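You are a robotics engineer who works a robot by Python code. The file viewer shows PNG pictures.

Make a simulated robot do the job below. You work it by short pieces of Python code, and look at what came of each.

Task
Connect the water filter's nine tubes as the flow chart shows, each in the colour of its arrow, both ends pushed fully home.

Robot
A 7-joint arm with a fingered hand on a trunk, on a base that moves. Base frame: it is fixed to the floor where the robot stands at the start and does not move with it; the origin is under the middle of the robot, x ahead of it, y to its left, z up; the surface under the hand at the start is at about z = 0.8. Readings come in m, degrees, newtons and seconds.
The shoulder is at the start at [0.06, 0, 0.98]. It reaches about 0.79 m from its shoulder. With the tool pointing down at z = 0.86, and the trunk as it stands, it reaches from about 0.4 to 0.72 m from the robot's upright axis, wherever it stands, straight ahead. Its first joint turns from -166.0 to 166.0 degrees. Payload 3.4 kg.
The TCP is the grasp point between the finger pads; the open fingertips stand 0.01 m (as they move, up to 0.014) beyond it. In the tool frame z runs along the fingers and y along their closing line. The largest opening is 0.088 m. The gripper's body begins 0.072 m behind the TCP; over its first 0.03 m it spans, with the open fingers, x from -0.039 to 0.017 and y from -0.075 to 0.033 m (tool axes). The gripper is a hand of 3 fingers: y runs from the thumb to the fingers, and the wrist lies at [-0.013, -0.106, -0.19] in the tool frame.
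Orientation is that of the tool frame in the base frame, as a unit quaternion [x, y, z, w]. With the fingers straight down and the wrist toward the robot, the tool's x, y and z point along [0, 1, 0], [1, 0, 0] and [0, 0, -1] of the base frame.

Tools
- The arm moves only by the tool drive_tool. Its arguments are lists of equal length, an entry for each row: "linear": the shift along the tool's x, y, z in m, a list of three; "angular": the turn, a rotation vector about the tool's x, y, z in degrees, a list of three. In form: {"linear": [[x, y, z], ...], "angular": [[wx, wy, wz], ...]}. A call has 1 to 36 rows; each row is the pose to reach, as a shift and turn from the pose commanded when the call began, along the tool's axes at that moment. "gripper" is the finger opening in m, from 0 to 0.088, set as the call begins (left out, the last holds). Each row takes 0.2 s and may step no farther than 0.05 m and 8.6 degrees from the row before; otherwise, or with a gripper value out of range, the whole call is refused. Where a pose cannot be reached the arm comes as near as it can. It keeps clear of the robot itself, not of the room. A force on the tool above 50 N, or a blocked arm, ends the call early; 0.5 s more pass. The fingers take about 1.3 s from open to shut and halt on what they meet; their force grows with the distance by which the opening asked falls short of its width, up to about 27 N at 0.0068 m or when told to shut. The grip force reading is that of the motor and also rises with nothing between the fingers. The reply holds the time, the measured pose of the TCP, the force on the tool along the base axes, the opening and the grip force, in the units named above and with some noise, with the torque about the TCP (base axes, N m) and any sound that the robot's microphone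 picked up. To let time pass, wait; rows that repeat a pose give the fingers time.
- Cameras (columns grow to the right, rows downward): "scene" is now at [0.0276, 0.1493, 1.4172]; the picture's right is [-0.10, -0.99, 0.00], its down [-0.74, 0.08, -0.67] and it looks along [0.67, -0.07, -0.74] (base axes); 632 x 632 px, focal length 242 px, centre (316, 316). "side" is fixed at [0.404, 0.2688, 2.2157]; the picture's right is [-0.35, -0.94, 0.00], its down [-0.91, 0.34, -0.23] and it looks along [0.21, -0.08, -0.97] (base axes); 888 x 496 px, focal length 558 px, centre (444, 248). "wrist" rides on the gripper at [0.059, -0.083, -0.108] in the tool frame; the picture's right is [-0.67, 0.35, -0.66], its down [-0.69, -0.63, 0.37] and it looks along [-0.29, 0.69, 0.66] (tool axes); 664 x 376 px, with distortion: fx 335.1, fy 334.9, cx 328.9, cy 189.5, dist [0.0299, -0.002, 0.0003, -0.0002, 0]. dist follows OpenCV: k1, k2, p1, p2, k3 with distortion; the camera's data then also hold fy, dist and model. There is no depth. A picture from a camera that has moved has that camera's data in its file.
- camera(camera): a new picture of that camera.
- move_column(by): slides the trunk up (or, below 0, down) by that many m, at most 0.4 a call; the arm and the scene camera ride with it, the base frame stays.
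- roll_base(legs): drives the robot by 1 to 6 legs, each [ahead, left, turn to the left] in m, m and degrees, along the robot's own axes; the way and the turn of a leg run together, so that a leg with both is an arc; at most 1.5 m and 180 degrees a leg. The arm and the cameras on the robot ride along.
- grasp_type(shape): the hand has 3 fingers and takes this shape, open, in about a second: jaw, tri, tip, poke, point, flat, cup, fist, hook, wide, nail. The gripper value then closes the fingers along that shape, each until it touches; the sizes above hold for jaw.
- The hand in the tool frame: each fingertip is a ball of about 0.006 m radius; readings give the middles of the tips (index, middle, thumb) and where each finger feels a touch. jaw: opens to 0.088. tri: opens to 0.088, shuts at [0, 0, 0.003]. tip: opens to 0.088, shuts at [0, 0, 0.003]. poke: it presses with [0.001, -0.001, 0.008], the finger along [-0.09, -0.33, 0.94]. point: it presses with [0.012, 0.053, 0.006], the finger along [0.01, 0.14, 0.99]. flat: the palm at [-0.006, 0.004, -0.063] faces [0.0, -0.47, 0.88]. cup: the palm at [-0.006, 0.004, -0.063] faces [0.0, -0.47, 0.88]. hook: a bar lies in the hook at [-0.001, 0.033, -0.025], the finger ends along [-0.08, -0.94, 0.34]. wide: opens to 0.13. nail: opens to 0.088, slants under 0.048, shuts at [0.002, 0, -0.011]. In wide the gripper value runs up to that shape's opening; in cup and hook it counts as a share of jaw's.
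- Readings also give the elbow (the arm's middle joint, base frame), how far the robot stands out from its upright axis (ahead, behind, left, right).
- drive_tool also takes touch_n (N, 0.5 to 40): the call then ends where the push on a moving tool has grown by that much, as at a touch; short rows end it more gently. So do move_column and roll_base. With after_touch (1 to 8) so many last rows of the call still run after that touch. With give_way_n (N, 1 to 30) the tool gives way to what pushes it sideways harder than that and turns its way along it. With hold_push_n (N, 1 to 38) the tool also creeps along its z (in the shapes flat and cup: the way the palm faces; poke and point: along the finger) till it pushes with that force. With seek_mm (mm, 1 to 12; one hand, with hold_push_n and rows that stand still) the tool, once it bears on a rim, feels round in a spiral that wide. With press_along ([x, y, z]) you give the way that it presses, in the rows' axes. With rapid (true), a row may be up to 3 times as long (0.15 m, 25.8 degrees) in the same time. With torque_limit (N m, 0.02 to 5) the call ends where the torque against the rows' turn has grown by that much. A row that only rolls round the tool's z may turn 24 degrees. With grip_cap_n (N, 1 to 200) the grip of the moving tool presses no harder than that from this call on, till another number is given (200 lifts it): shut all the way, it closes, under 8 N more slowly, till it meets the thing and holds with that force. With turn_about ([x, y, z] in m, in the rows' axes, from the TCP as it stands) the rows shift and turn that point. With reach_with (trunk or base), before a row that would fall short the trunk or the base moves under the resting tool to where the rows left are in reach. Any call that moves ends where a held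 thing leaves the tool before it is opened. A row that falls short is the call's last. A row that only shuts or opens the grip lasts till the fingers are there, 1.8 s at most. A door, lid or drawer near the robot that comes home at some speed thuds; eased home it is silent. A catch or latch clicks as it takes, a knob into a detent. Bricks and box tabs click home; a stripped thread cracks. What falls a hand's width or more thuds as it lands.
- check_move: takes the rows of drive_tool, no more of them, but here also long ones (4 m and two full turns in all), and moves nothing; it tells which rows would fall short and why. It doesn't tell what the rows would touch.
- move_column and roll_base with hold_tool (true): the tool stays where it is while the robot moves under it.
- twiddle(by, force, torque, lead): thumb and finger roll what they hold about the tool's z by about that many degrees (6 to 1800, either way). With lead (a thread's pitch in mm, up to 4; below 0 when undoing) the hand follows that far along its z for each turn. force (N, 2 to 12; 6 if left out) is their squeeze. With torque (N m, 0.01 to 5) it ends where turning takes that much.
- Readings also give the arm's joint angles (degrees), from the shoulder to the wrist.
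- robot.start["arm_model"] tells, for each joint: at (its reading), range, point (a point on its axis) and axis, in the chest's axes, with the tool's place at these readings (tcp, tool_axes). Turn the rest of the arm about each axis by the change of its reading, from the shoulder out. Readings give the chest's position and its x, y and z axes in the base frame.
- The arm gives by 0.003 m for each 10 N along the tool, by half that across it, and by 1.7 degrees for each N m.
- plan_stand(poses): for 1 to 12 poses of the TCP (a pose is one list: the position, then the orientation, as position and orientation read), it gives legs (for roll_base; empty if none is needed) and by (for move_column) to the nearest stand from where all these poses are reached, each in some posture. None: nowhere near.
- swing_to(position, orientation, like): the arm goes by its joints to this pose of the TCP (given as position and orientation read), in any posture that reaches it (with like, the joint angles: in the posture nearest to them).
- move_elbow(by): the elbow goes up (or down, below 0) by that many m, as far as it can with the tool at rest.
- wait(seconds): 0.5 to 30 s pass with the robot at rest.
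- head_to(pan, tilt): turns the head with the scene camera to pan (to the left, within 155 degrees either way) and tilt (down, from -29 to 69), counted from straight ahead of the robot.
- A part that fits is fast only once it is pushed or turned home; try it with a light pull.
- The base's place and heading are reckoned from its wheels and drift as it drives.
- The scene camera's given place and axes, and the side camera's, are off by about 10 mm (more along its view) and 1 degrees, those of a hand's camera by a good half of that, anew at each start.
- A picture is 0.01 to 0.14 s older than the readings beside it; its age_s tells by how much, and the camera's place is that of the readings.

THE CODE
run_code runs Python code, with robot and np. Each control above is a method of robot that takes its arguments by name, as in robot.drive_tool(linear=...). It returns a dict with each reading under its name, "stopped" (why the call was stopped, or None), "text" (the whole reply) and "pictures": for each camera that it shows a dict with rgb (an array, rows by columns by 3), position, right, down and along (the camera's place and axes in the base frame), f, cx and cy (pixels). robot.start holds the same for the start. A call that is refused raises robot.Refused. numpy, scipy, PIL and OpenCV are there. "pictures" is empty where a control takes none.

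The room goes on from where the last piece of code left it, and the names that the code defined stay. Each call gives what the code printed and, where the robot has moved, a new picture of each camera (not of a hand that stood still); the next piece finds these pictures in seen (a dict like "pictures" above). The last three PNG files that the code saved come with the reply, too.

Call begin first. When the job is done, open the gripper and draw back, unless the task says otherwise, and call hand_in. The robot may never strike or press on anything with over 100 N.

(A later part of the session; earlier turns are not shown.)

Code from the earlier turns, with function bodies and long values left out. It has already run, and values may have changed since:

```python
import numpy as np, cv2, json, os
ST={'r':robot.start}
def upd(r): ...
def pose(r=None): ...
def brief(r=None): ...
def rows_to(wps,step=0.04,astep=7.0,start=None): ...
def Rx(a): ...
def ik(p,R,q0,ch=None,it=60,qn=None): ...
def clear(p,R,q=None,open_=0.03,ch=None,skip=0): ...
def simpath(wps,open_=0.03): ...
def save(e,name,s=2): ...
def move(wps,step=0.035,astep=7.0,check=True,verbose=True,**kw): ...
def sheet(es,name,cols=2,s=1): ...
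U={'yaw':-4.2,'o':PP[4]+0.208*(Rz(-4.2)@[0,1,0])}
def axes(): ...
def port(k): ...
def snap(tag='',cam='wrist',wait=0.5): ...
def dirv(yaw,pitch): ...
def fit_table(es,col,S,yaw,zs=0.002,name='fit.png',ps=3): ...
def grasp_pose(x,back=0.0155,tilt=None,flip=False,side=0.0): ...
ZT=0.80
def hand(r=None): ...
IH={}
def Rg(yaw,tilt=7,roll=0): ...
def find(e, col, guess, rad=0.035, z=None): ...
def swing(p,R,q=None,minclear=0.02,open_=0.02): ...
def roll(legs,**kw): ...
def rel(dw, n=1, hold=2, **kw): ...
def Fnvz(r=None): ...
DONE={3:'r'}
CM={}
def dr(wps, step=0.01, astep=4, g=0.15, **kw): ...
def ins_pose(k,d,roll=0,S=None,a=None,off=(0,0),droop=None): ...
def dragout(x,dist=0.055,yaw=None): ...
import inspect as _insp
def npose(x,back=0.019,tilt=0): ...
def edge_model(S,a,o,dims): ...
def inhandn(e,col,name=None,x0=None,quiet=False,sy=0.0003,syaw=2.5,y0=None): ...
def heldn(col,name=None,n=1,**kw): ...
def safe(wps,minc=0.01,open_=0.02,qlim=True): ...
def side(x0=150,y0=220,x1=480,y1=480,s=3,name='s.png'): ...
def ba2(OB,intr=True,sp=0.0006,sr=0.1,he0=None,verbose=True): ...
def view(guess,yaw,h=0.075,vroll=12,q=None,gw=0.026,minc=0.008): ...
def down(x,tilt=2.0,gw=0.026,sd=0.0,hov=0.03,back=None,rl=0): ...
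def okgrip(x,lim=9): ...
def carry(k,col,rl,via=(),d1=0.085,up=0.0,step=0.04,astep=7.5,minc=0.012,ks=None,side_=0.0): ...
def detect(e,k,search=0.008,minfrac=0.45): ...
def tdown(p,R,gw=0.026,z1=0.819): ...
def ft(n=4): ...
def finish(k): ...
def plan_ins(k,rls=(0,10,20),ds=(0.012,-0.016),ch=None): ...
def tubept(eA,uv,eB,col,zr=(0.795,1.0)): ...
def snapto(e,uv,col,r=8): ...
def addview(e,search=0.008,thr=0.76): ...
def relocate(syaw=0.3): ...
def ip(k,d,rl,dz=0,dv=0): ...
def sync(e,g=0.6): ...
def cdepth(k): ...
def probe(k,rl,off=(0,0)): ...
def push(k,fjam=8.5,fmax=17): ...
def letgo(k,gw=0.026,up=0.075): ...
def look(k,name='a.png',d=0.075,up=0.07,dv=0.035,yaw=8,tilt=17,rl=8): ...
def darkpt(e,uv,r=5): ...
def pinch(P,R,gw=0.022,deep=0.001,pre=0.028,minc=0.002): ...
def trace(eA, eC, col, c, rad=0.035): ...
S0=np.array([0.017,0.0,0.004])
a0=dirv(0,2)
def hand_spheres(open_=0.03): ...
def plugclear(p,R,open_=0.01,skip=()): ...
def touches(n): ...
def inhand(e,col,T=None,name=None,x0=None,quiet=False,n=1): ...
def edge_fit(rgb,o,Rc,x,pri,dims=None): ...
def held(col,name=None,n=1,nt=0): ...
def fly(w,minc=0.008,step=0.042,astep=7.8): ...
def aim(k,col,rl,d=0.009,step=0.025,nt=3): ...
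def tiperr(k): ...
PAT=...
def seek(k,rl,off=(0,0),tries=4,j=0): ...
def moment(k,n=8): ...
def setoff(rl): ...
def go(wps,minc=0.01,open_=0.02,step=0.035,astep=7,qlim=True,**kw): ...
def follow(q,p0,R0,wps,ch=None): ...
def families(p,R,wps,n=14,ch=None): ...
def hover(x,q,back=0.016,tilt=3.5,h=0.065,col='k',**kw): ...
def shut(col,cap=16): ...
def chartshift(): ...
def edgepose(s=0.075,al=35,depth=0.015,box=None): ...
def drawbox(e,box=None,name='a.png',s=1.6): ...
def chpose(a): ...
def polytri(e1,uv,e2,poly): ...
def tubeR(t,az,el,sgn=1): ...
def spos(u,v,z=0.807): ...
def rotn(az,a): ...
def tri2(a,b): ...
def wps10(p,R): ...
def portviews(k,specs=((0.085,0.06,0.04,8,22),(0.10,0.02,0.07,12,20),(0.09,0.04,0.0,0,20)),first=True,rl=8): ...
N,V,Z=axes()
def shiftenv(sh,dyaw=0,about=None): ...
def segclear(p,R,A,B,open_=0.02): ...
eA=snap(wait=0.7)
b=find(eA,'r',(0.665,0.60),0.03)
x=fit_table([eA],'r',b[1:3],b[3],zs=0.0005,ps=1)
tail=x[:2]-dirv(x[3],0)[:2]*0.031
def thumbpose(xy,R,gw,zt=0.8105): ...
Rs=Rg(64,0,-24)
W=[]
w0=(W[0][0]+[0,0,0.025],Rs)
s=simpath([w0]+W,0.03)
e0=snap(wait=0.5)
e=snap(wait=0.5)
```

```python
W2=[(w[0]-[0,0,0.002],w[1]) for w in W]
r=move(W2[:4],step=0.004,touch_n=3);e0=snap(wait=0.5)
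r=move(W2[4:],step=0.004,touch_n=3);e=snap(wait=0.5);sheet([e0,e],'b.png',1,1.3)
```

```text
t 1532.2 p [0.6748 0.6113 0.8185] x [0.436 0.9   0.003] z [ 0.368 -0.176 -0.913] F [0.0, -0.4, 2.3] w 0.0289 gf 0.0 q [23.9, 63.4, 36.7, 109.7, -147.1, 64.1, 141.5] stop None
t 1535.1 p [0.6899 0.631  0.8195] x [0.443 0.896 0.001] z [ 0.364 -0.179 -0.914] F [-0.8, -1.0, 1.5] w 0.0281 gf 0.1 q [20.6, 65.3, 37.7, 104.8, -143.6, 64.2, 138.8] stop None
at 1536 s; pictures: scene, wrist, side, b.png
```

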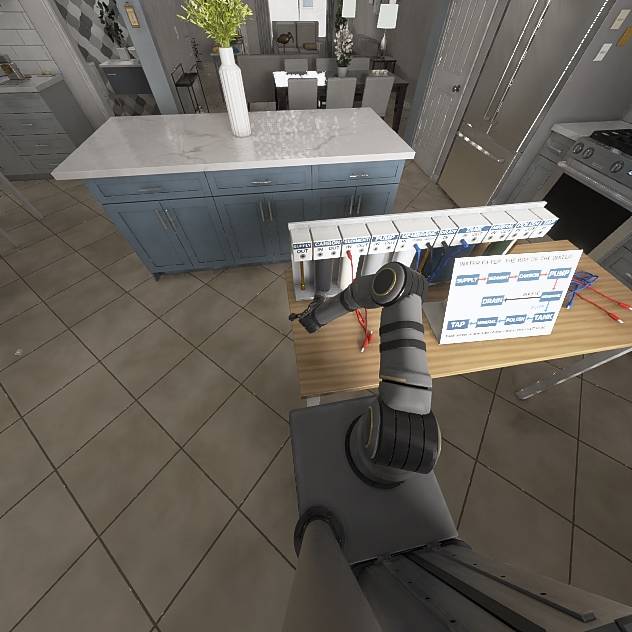

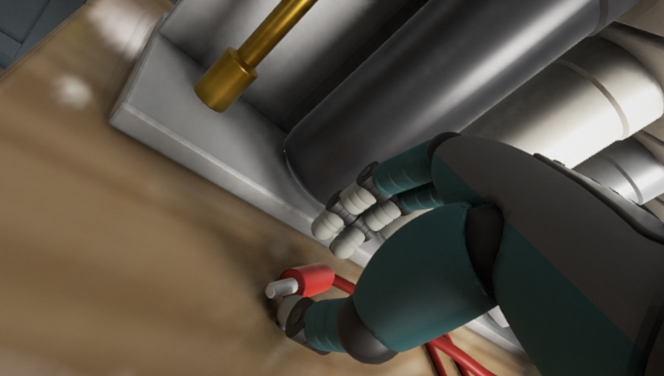

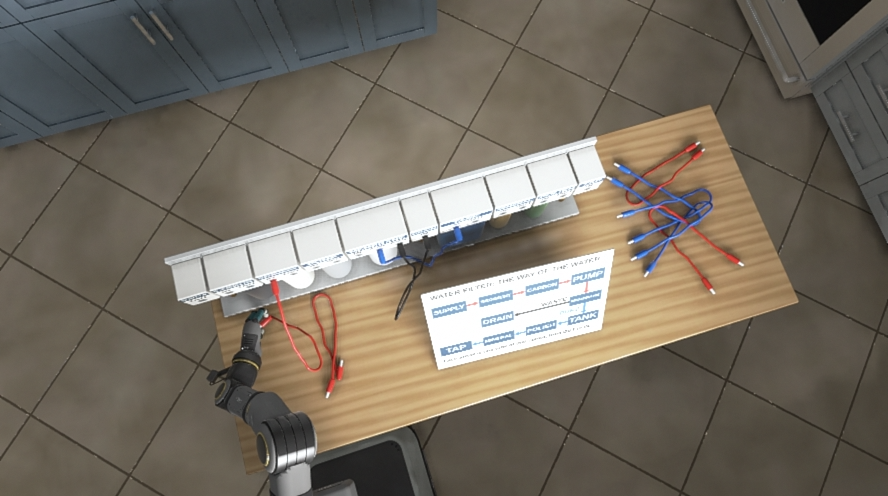

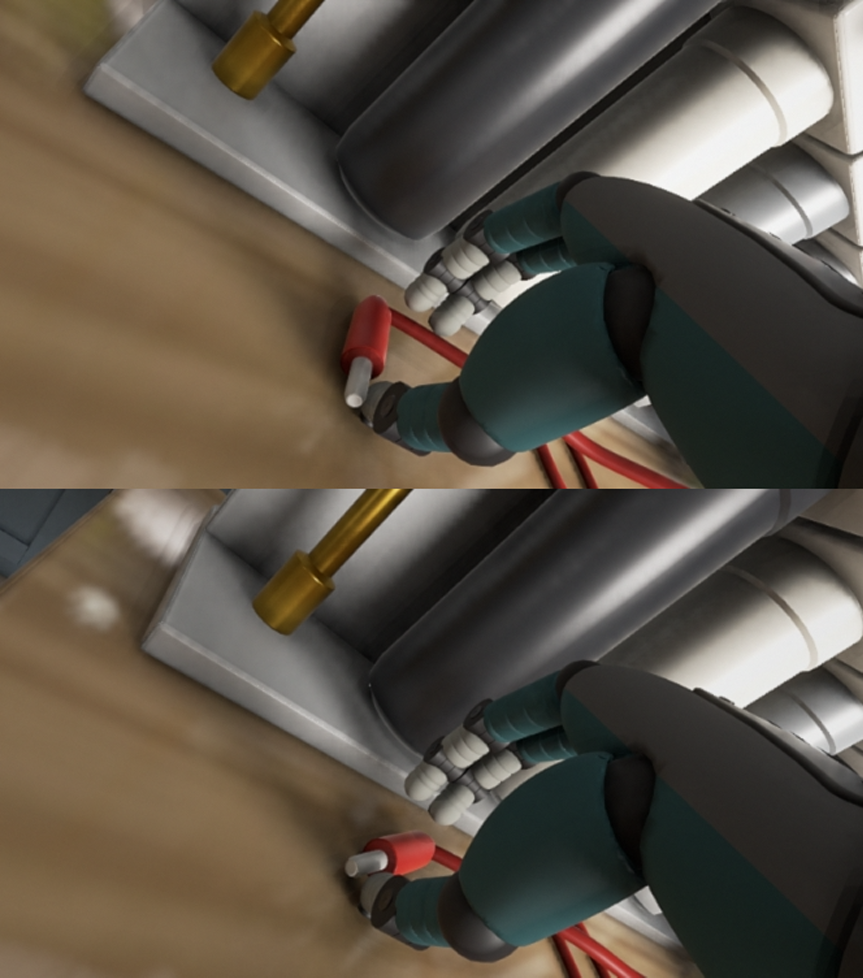

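```python
p0,_=pose();move([(p0+[-0.008,-0.002,0.006],Rs),(p0+[-0.02,0,0.035],Rs)],step=0.008,verbose=False)
go(((0.645,0.635,0.885),Rg(75,3,0)),minc=0.005);eA=snap(wait=0.7);save(eA,'a.png',1.6)
b=find(eA,'r',(0.685,0.635),0.03);x=fit_table([eA],'r',b[1:3],b[3],zs=0.0005,ps=1)
tail=x[:2]-dirv(x[3],0)[:2]*0.031;print('tail',tail);brief()
setoff(10);IH['S']=S0.copy();IH['a']=a0.copy()
def wps0(p,R): return [(p+[-0.01,0.005,0.035],R@Rx(4)),((0.64,0.68,0.93),Rg(55,5,14)),ip(0,0.03,10,0.0)]
p,R=grasp_pose(x,0.016,3.5);print(clear(p,R,None,0.024),plugclear(p,R,0.024),segclear(p,R,(0.69,0.535,1.02),(0.55,0.52,0.92),0.024));qs=families(p,R,wps0(p,R));plan_ins(0,(10,20))
```

```text
plug [  0.6869   0.634    0.8071 114.4405   0.1349] rms 0.179
tail [0.6997 0.6057]
t 1539.5 p [0.6471 0.6334 0.8843] x [0.258 0.965 0.047] z [ 0.013  0.045 -0.999] F [0.5, 0.5, 1.2] w 0.0309 gf 0.0 q [33.6, 42.9, 44.7, 112.4, -105.0, 30.2, 102.0] stop None
{'table': 0.0045, 'unit': -0.0069, 'chart': 0.2537} {3: 0.0278} -0.0233
4.7 [ 46.  76.  56.  88. -73.  21.   7.] -> [  3.  49.  38.  60. -52.  92. 124.] minq6 21 step 9
5.2 [ -10.   58.  -22.   87.   93.   35. -103.] -> [-51.  70. -83.  60.  42.  89.  82.] minq6 27 step 9
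5.2 [   7.   56.    1.   87.   75.   22. -100.] -> [-50.  66. -78.  60.  37.  87.  84.] minq6 20 step 9
5.8 [ 33.  63.  35.  87. -12.  10. -36.] -> [-39.  50. -42.  60.   4.  81.  99.] minq6 10 step 7
0 10 [(0.012, [-27.0, 51.0, -23.0, 51.0, -9.0, 85.0, 105.0], 0.0313, 0.4039), (-0.016, [-22.0, 64.0, -22.0, 27.0, -7.0, 95.0, 102.0], 0.0033, 0.4088)]
0 20 [(0.012, [-23.0, 47.0, -20.0, 55.0, -2.0, 81.0, 101.0], 0.0313, 0.3907), (-0.016, [-19.0, 58.0, -19.0, 36.0, -1.0, 89.0, 100.0], 0.0033, 0.3959)]
at 1540 s; pictures: scene, wrist, side, a.png, fit.png
```

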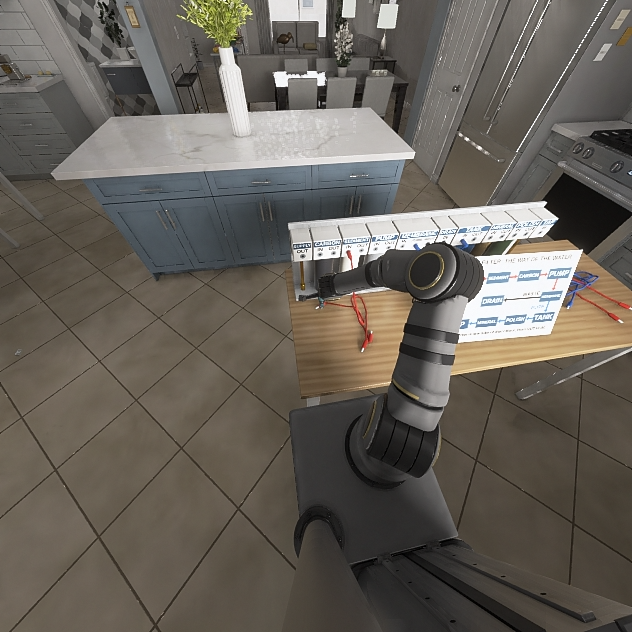

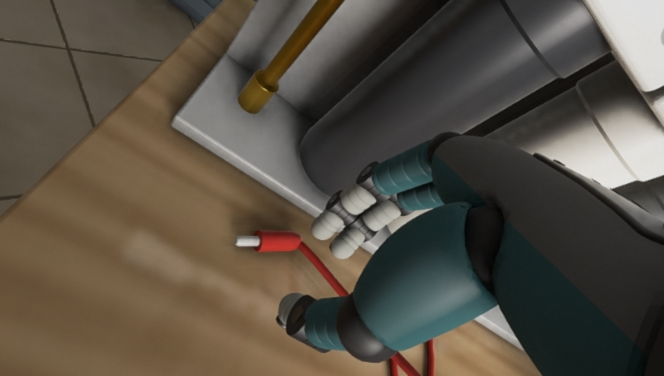

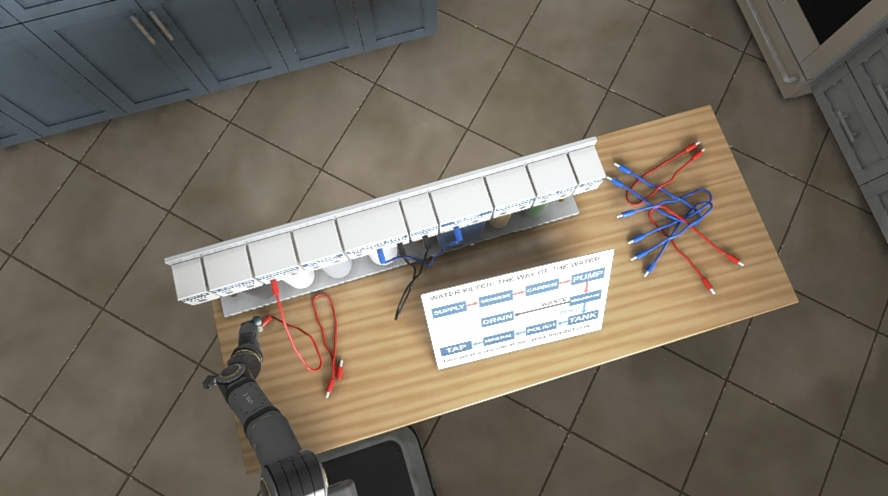

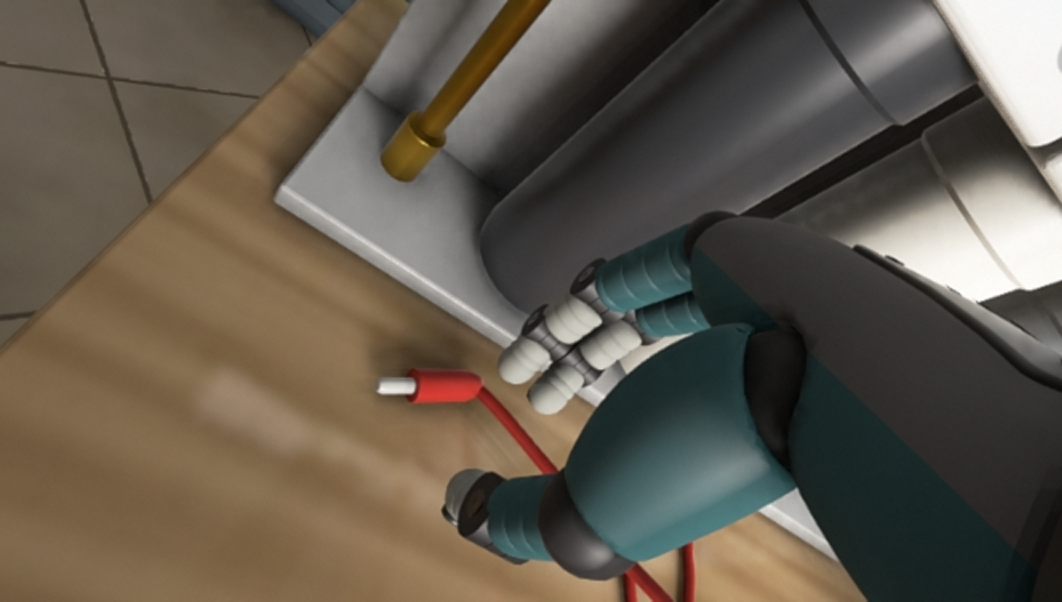

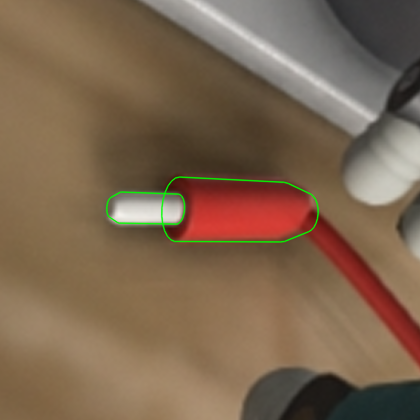

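```python
go(((0.61,0.66,0.98),Rg(50,5,12)),minc=0.005,gripper=0.026)
roll([[0,0.06,0]]);o0=port(2).copy()
ph=port(0)-N*0.10+Z*0.04+V*0.04;swing(ph,Rg(U['yaw']+10,20,8))
es_=portviews(0,((0.10,0.04,0.04,10,20),(0.085,0.06,0.0,4,22),(0.10,0.01,0.07,12,18)));shiftenv(port(2)-o0);plan_ins(0,(10,20))
```

```text
roll stop: None None
chest [0.1052 0.6807 1.1077] hdg -2.24
t 1546.0 p [0.6403 0.7278 1.0608] x [0.939 0.066 0.337] z [ 0.323  0.171 -0.931] F [0.1, 0.4, -0.5] w 0.0259 gf 0.0 q [-16.3, 17.1, 3.4, 97.3, -39.1, 59.9, 126.8] stop None
ports seen [0, 1, 2, 4, 5, 6]
shift mm/deg [ 0.46 -0.7   0.31  0.  ] sd [0.17 0.32 0.29 0.02] rms px 0.14
[0, 1, 2, 4, 5, 6]
[0, 1, 2, 4]
[0, 1, 2]
reloc 3 views shift [0.44 0.33 0.28 0.06] sd [0.45 0.45 0.36 0.05] px 0.08 last dv [-0.6  0.  -0.4]
0 10 [(0.012, [-22.0, 46.0, -22.0, 58.0, -11.0, 80.0, 100.0], 0.0313, 0.4038), (-0.016, [-18.0, 56.0, -21.0, 40.0, -10.0, 87.0, 98.0], 0.0033, 0.4088)]
0 20 [(0.012, [-16.0, 44.0, -17.0, 60.0, -6.0, 78.0, 97.0], 0.0313, 0.3907), (-0.016, [-14.0, 54.0, -18.0, 43.0, -2.0, 84.0, 94.0], 0.0033, 0.3959)]
at 1551 s; pictures: scene, wrist, side, a.png
```

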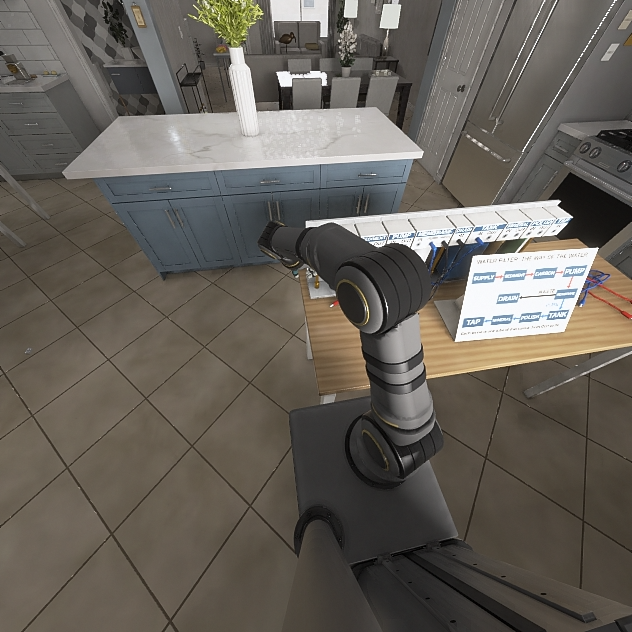

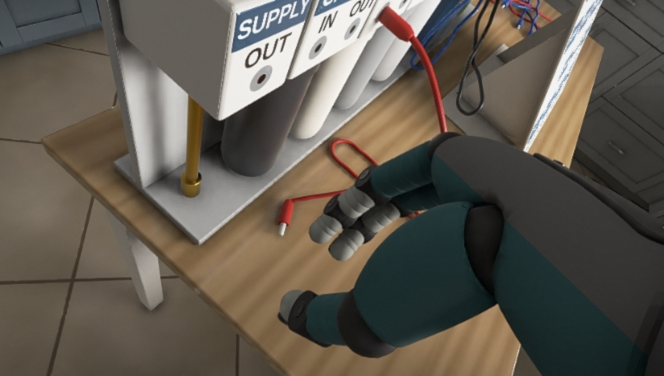

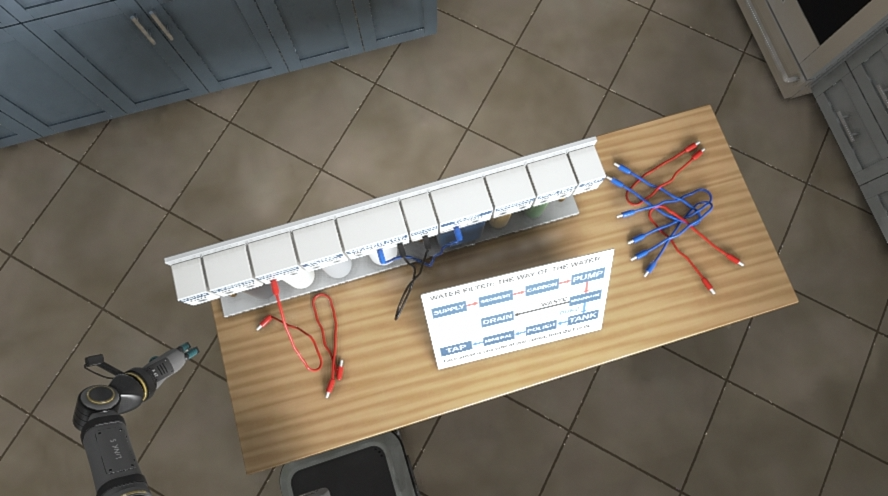

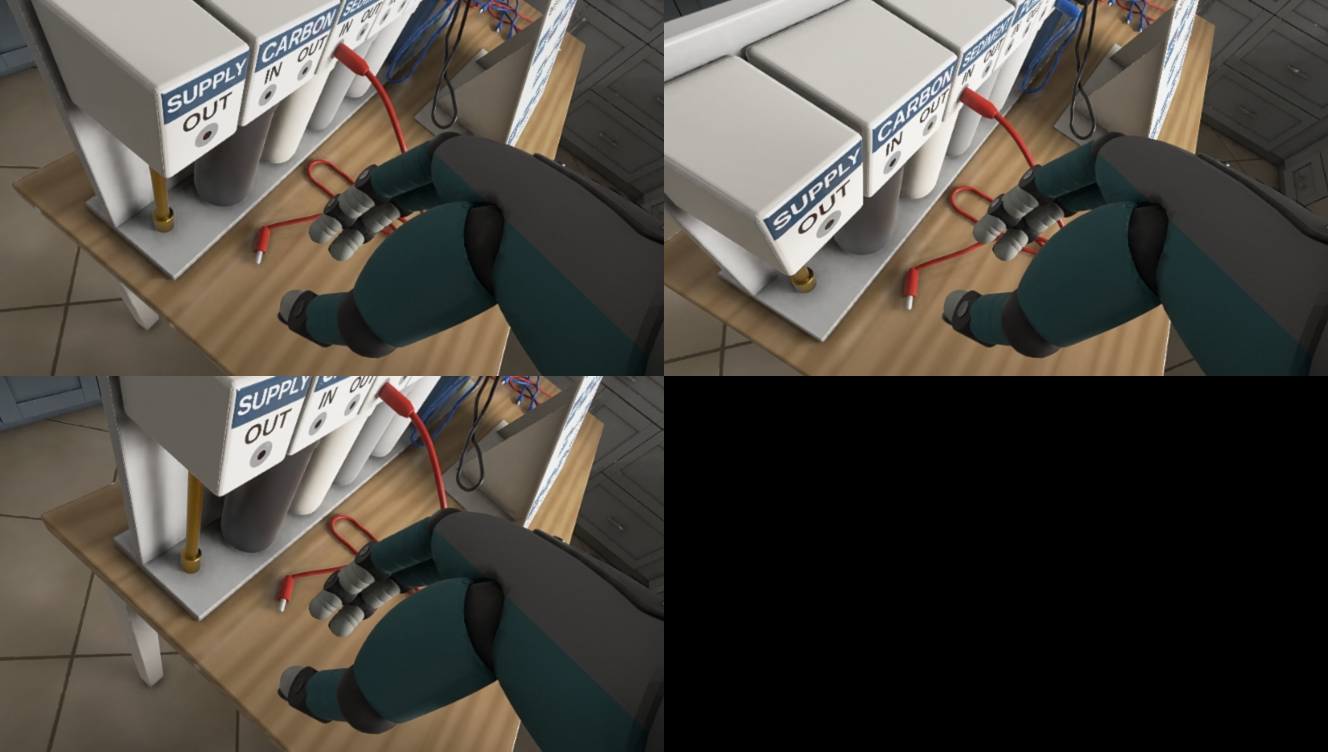

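```python
def reyaw(x,yaw,back=0.016):
    c=x[:3]-dirv(x[3],0)*back;return np.r_[c+dirv(yaw,0)*back,yaw,0]
xg=reyaw(x,102);p,R=grasp_pose(xg,0.016,3.5);qs=families(p,R,wps0(p,R));q=qs[0]
print(clear(p,R,q,0.024),segclear(p,R,(0.69,0.535,1.02),(0.55,0.52,0.92),0.024))
ph=p+[-0.035,0.02,0.075];qh=ik(ph,R,q)[0];print(qh.round(0));swing(ph,R,qh,minclear=0.012)
e=snap();x=fit_table([e],'r',x[:2],x[3],zs=0.0005,ps=1)
```

```text
5.3 [  -6.   57.  -22.   90.   97.   31. -101.] -> [-48.  68. -83.  66.  42.  84.  75.] minq6 27 step 10
5.5 [ 47.  69.  49.  90. -77.  15.  24.] -> [ 11.  45.  38.  66. -51.  88. 119.] minq6 15 step 10
6.1 [  14.   54.    2.   90.   79.   17. -100.] -> [-48.  64. -78.  66.  36.  82.  77.] minq6 17 step 11
7.2 [ 24.  56.  16.  90.  59.  10. -88.] -> [-47.  62. -74.  66.  32.  81.  79.] minq6 10 step 10
{'table': 0.0045, 'unit': -0.0055, 'chart': 0.2722} -0.0035
[-12.  40. -26. 105.  89.  29. -96.]
t 1554.8 p [0.6595 0.6377 0.8842] x [-0.211  0.975  0.064] z [-0.014  0.062 -0.998] F [0.0, 0.0, -0.7] w 0.0259 gf 0.0 q [-9.6, 39.4, -23.4, 104.7, 88.1, 28.4, -95.6] stop None
plug [  0.6871   0.6344   0.8065 119.2332   2.5888] rms 0.31
at 1555 s; pictures: scene, wrist, side, fit.png
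```

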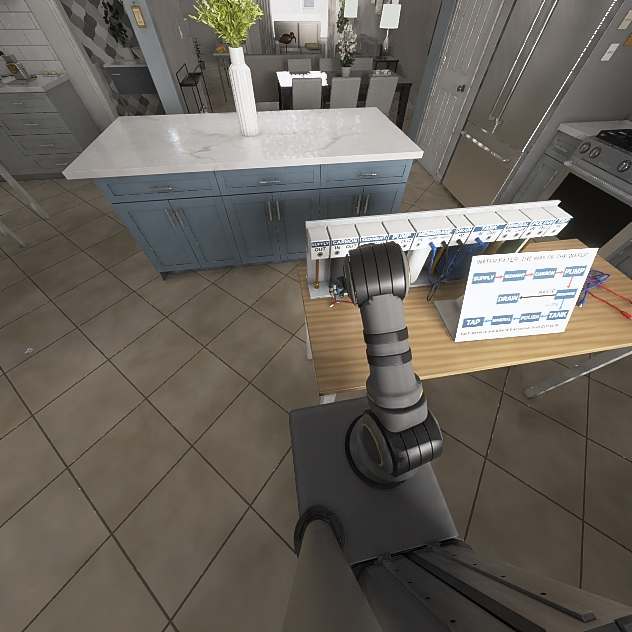

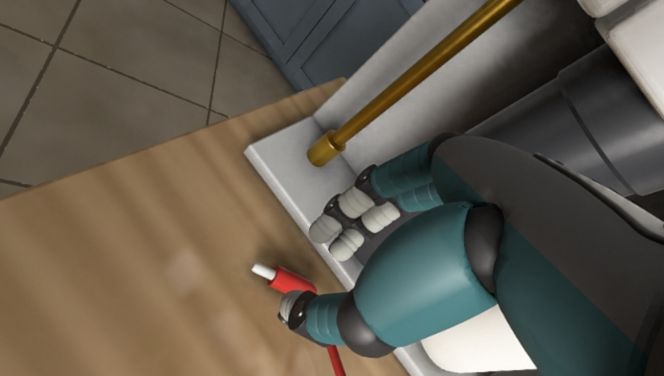

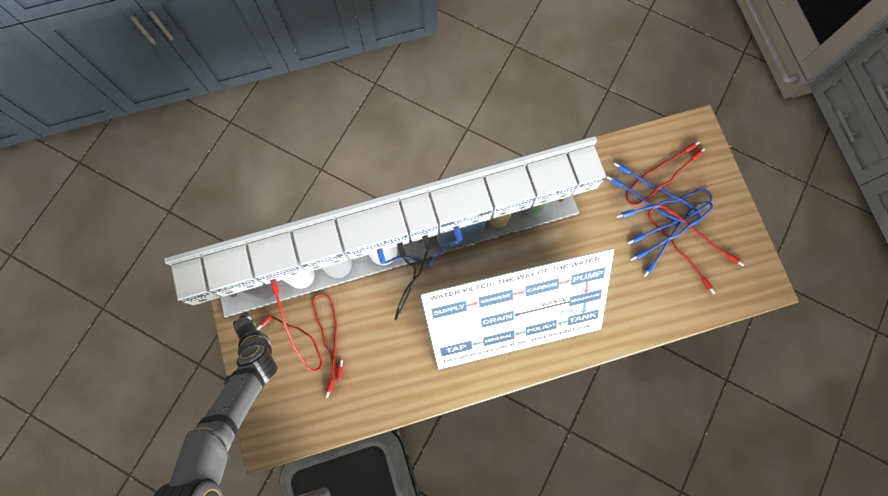

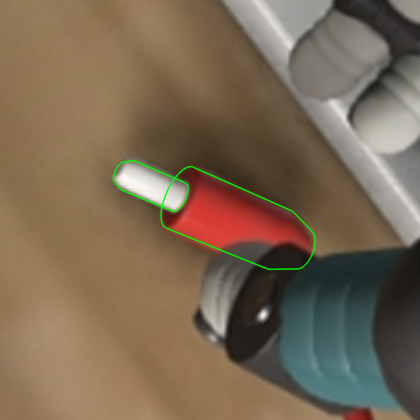

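```python
x=np.r_[x[:2],0.807,114.5,0];xg=reyaw(x,102);p,R=grasp_pose(xg,0.016,3.5)
r=move([(np.r_[p[:2]-[0.01,-0.004],0.85],R)],verbose=False,gripper=0.023);r=move([(np.r_[p[:2],0.828],R),(np.r_[p[:2],0.817],R)],step=0.003,touch_n=3);assert not r['stopped']
for i in range(2):
    lin,ang=rows_to([(np.r_[p[:2],ZT+0.002],R)],0.0015,4);upd(robot.drive_tool(linear=lin,angular=ang,touch_n=2.5))
    if pose()[0][2]<ZT+0.0122: break
z=pose()[0][2];rel([0,0,0.0005],1,0);print(z);e=snap();save(e,'a.png',1.5)
if z<ZT+0.0125: xi=shut('r');print(okgrip(xi));hand()
```

```text
t 1560.4 p [0.6946 0.6195 0.8146] x [-0.201  0.978  0.056] z [-0.015  0.054 -0.998] F [0.3, -0.2, 0.5] w 0.0226 gf 0.1 q [-3.8, 55.7, -19.4, 90.3, 94.2, 28.0, -100.3] stop None
0.8102
  ih tip [32.9  1.6  4.9] yaw 1.2 pitch 3.5 z0 2.9 Sx 18.0 ty 2.6 y0 1.0 zt 2.7 res 0.36 w 0.90
True
w 0.0097 gf 15.5 tips [[0.0048, 0.0111, 0.0027], [-0.0097, 0.0108, 0.003], [-0.0005, -0.0095, 0.002]] touch [[0.0049, 0.0083, 0.0034], [-0.0083, 0.0079, 0.0033], [-0.0005, -0.0064, 0.0011]] stop None snd []
at 1566 s; pictures: scene, wrist, side, a.png, ih.png
```

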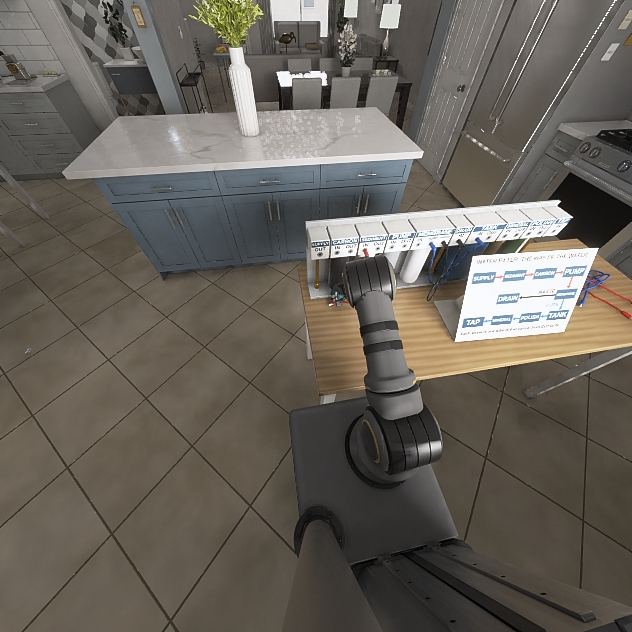

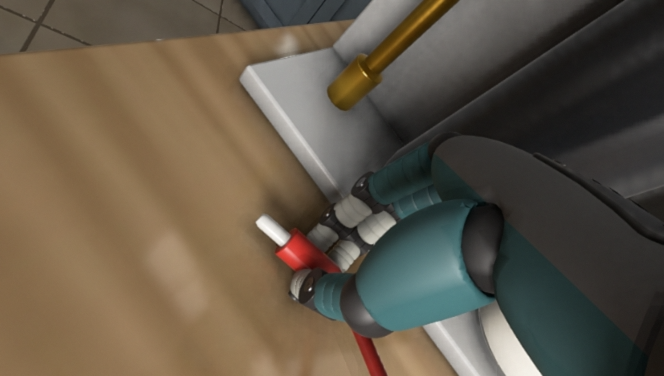

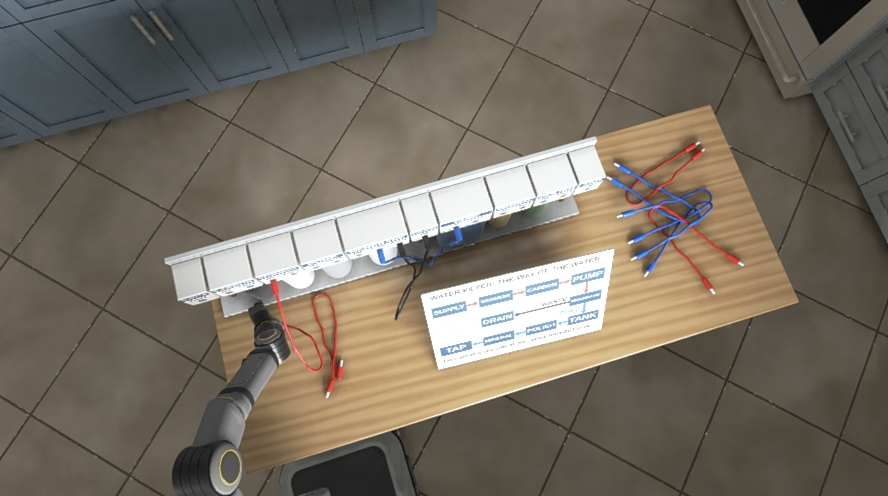

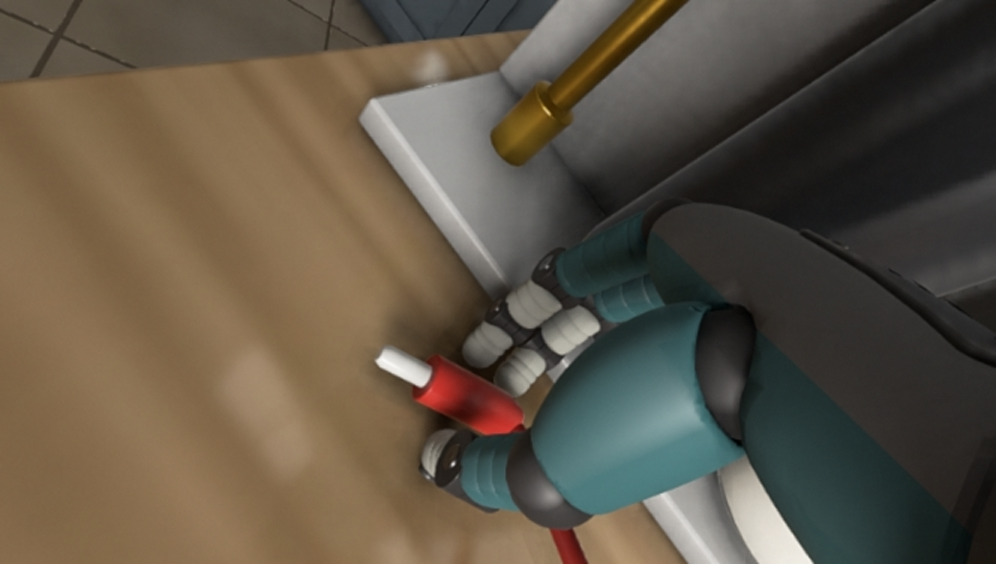

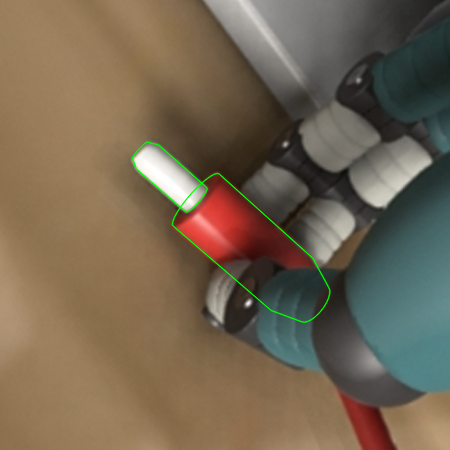

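```python
p,R=pose();setoff(12)
W=[(p+[-0.02,0.006,0.03],R@Rx(3)),((0.635,0.68,0.93),Rg(55,5,14)),ip(0,0.022,12,0.0)]
fly(W,minc=-0.006);xi,e=held('r','ih.png',1,1);CM['c']=e['tp'];brief();side(170,230,390,430,4)
```

```text
({'table': 0.0188, 'unit': 0.0081, 'chart': 0.2764}, 0.0001, array([-47.,  66., -81.,  66.,  42.,  82.,  75.]), 33.5)
  ih tip [33.8 -2.4  3.1] yaw -5.0 pitch 0.5 z0 2.8 Sx 18.9 ty -5.2 y0 0.7 zt 2.9 res 0.19 w 0.95
t 1572.2 p [0.6832 0.6834 1.0261] x [ 0.996 -0.047  0.069] z [ 0.078  0.205 -0.976] F [-0.4, -0.5, -0.5] w 0.0098 gf 16.2 q [-48.3, 66.3, -82.0, 67.9, 42.3, 80.9, 74.5] stop None
at 1572 s; pictures: scene, wrist, side, ih.png, s.png
```

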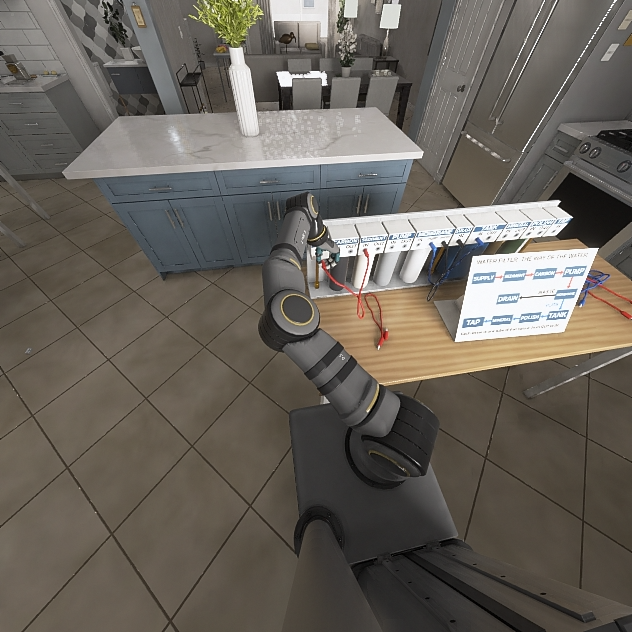

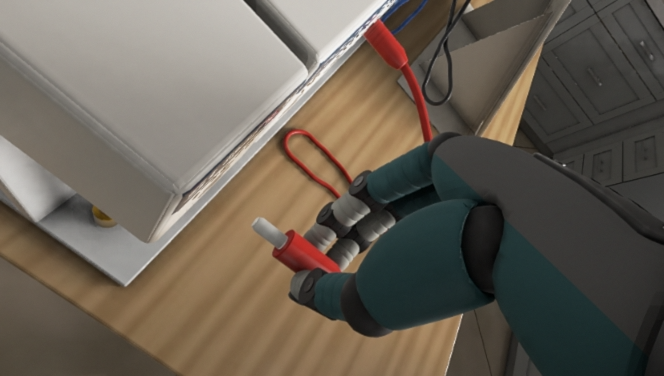

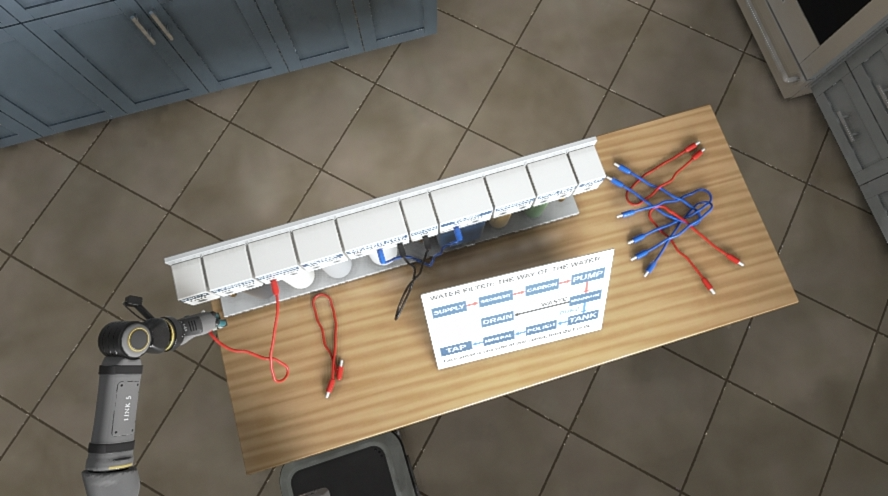

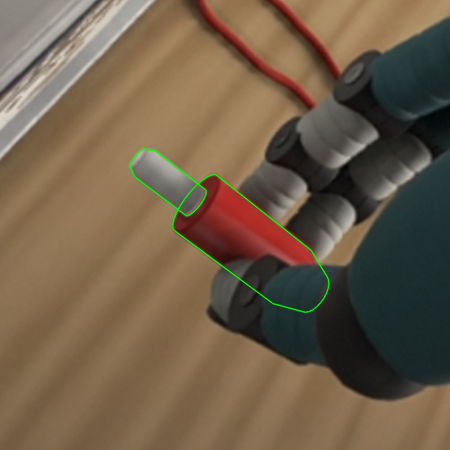

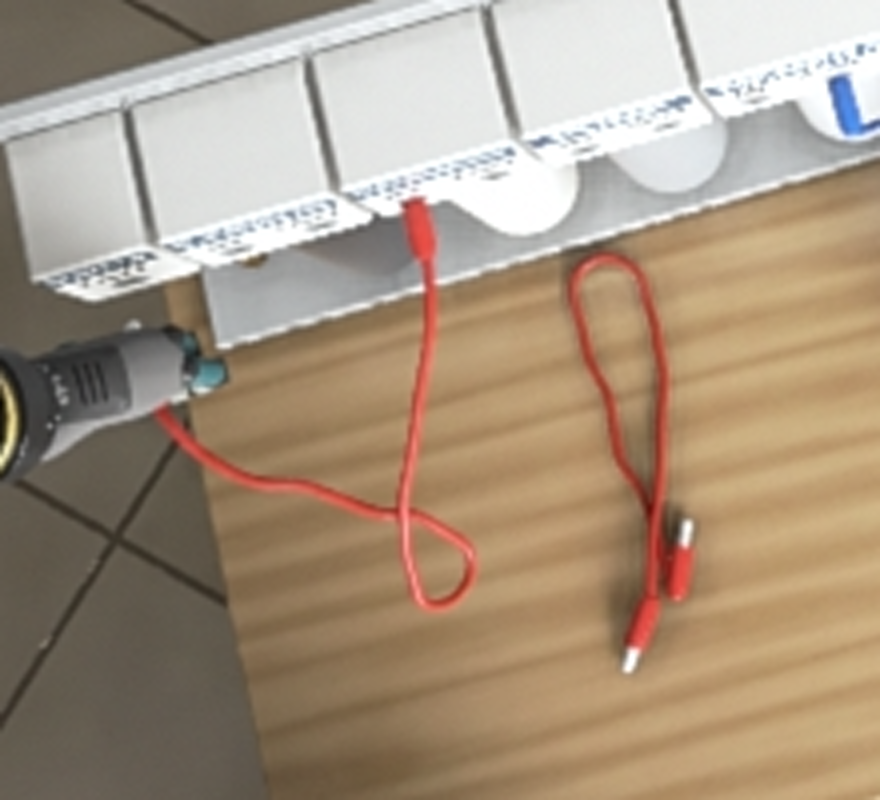

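```python
def insert(k,col,rl,d=0.016,off=(0,0)):
    setoff(rl);xi=aim(k,col,rl,d=d)
    if xi is None or IH['w']<0.6: print('stem not seen well');return None
    ok,off=seek(k,rl,off=off);print(ok,off)
    if not ok: return 'miss'
    r_=push(k);print(r_)
    if r_=='snap':
        if finish(k): DONE[k]=col;return 'done'
        return 'loose'
    return r_
print(insert(0,'r',12))
```

```text
ih tip [34.3 -2.   2.8] yaw -4.3 pitch -0.1 z0 2.8 Sx 19.4 ty -5.7 y0 0.6 zt 3.0 res 0.18 w 0.91
  sync [-0.5 -0.3  0.8]
  clear at home {'table': 0.2196, 'unit': 0.0052, 'chart': 0.4076} every row is in reach
felt tip [3.3 0.4 3. ] F [-0.   0.5 -1.2] gf 16.6 heard None tx [5.9, -7.9, 1.0] 
 on tip [5.4 1.2 2.7] F [-2.8  0.4 -0.7] gf 16.0 heard None tx [3.9, -8.7, 1.4] 
  depth 4.3 F -2.8
  try 0 off [0. 0.] err [1.2 1. ] depth 3.2 / 4.6
felt tip [ 1.4 -2.4  1.9] F [-1.4  0.  -0.3] gf 16.2 heard None tx [3.3, -9.4, -0.4] 
 on tip [ 2.2 -1.8  1.1] F [-3.1 -0.4 -0.1] gf 16.0 heard None tx [4.0, -8.4, -0.4] 
  depth 2.6 F -3.1
  try 1 off [-1.  -0.8] err [-1.1 -1.2] depth 1.3 / 2.2
felt tip [ 2.2 -0.2  3.5] F [-1.3 -0.3 -0.5] gf 15.4 heard None tx [3.8, -9.0, -1.4] 
 on tip [3.7 0.1 1.7] F [-0.  -0.2 -0.9] gf 16.0 heard None tx [4.1, -9.0, -0.2] 
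 on tip [2.2 0.5 3. ] F [-0.7 -0.1 -0.8] gf 15.9 heard None tx [4.4, -9.1, -0.8] 
 on tip [2.2 0.5 3. ] F [-0.9 -0.3 -0.8] gf 16.4 heard None tx [3.9, -8.7, -0.7] 
  depth 5.8 F -0.9
  try 2 off [-0.1  0.2] err [-0.3  0.2] depth 5.5 / 2.7
felt tip [ 2.1 -0.3  4.9] F [-1.7  0.3 -0.2] gf 15.5 heard None tx [4.7, -8.8, -0.8] 
 on tip [ 2.2 -0.5  4.5] F [-3.2  0.2 -0.5] gf 15.8 heard None tx [5.0, -8.7, 0.2] 
  depth 3.3 F -3.2
  try 3 off [0.  1.9] err [-0.6  2.8] depth 2.0 / 2.2
False [0.0005 0.001 ]
miss
at 1604 s; pictures: scene, wrist, side, ih.png
```

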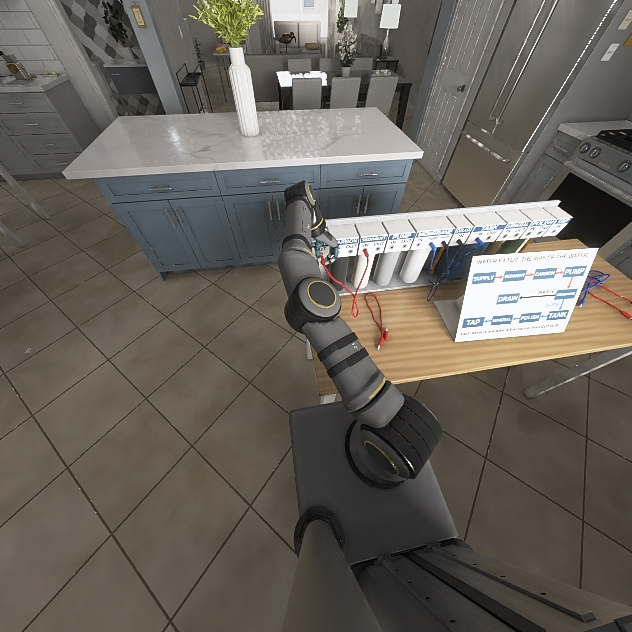

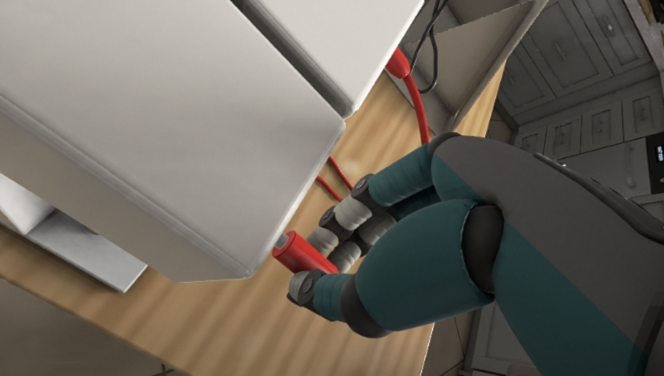

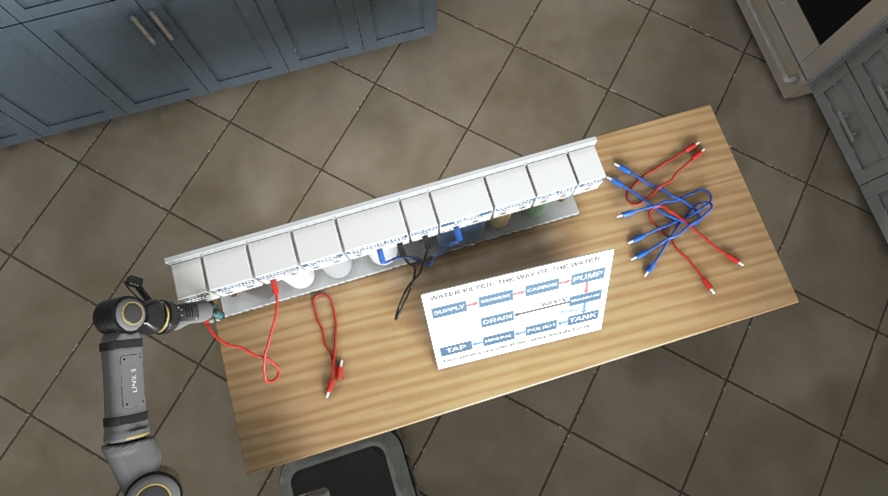

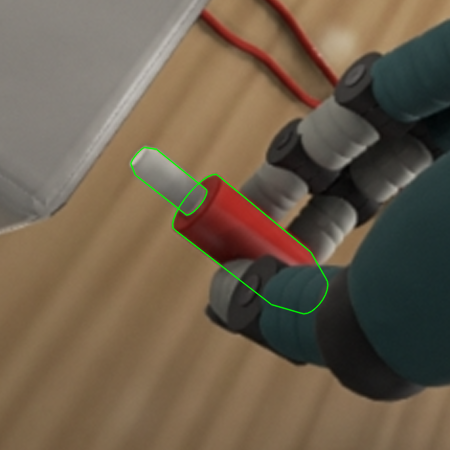

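```python
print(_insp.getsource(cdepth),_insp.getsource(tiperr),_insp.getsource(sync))
d=probe(0,12,off=(0.0002,0.0003));print(d,tiperr(0));hand()
```

```text
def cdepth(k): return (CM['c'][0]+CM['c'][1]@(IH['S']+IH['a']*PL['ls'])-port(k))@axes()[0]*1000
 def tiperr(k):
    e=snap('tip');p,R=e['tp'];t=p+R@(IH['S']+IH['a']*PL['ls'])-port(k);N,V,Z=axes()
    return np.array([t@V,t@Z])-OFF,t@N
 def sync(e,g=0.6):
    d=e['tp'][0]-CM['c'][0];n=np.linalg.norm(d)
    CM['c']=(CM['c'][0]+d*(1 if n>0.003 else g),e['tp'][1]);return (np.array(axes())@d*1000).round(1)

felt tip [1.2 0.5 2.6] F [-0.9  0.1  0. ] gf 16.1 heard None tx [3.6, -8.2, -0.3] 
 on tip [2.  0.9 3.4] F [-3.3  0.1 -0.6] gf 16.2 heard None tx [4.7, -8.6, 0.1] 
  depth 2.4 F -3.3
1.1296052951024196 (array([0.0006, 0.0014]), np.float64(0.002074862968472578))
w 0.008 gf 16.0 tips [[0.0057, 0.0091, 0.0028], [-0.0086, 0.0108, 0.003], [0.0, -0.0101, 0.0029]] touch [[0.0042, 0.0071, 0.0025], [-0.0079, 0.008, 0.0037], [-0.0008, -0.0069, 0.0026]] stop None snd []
at 1610 s; pictures: scene, wrist, side
```

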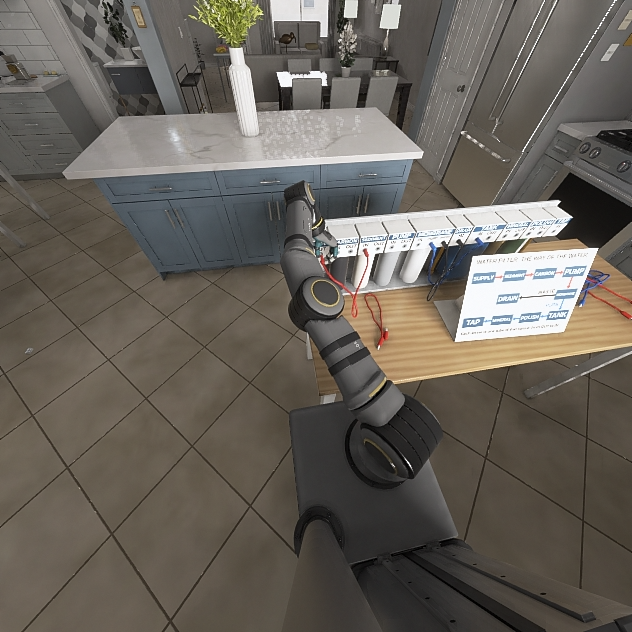

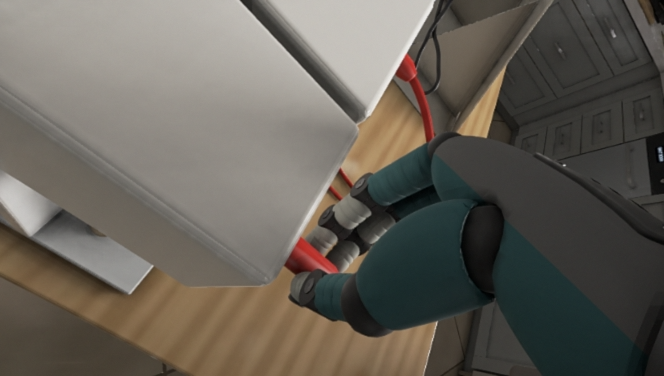

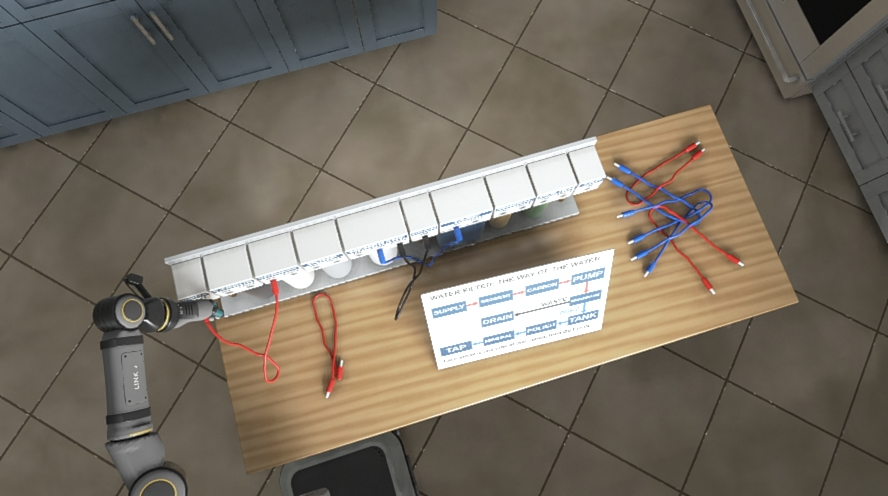

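```python
def seek(k,rl,off=(0,0),tries=4,j=0):
    off=np.array(off,float)
    for i in range(tries):
        d=probe(k,rl,off=off);er,dn=tiperr(k);f=-Fnvz()[0]
        if f<2.0 and dn<0.0038:   # no contact yet: go on a little
            for _ in range(2):
                rel(axes()[0]*0.0013,1,2);er,dn=tiperr(k);f=-Fnvz()[0];CM['c']=(CM['c'][0]+axes()[0]*0.0013,CM['c'][1])
                if f>2.0 or dn>0.0038: break
        print('  try',i,'off',(off*1000).round(1),'err',(er*1000).round(1),'depth %.1f / %.1f F %.1f'%(d,dn*1000,f))
        if dn*1000-0.25*max(f,0)>3.0: return True,off
        dr(ins_pose(k,0.003,rl,off=off),step=0.004,g=0)
        t=ST['r'].get('touch')
        if not t or any(a is None for a in t): print('grip lost a finger');return False,off
        er=er-PAT[j]
        if np.linalg.norm(er)>0.0009: off=off-0.85*er
        else: j+=1;off=off+np.array(PAT[j])-np.array(PAT[j-1])-0.5*er
    return False,off
print(PAT)
dr(ins_pose(0,0.005,12),step=0.004,g=0)
print(insert(0,'r',12,off=(0.0002,-0.0003)))
```

```text
[(0, 0), (0, 0.0018), (-0.0018, 0), (0.0018, 0), (0, -0.0018), (0.0018, 0.0018), (-0.0018, 0.0018), (-0.0018, -0.0018), (0.0018, -0.0018)]
  ih tip [34.  -2.3 -2.1] yaw -4.8 pitch -10.0 z0 3.9 Sx 19.3 ty -4.4 y0 0.6 zt 3.3 res 0.25 w 0.92
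  sync [1.  0.7 0.1]
  clear at home {'table': 0.2163, 'unit': 0.0026, 'chart': 0.4083} would fall short: row 1 (row 1: the arm is stretched; short by 0.008 m and 1.0 degrees; no clear posture reaches the last pose from here; it does with
Traceback (most recent call last):
  File "code280", line 20, in <module>
    print(insert(0,'r',12,off=(0.0002,-0.0003)))
          ~~~~~~^^^^^^^^^^^^^^^^^^^^^^^^^^^^^^^
  File "code278", line 2, in insert
    setoff(rl);xi=aim(k,col,rl,d=d)
                  ~~~^^^^^^^^^^^^^^
  File "code171", line 7, in aim
    assert t.startswith('every row')
           ~~~~~~~~~~~~^^^^^^^^^^^^^
AssertionError
at 1615 s; pictures: scene, wrist, side, ih.png
```

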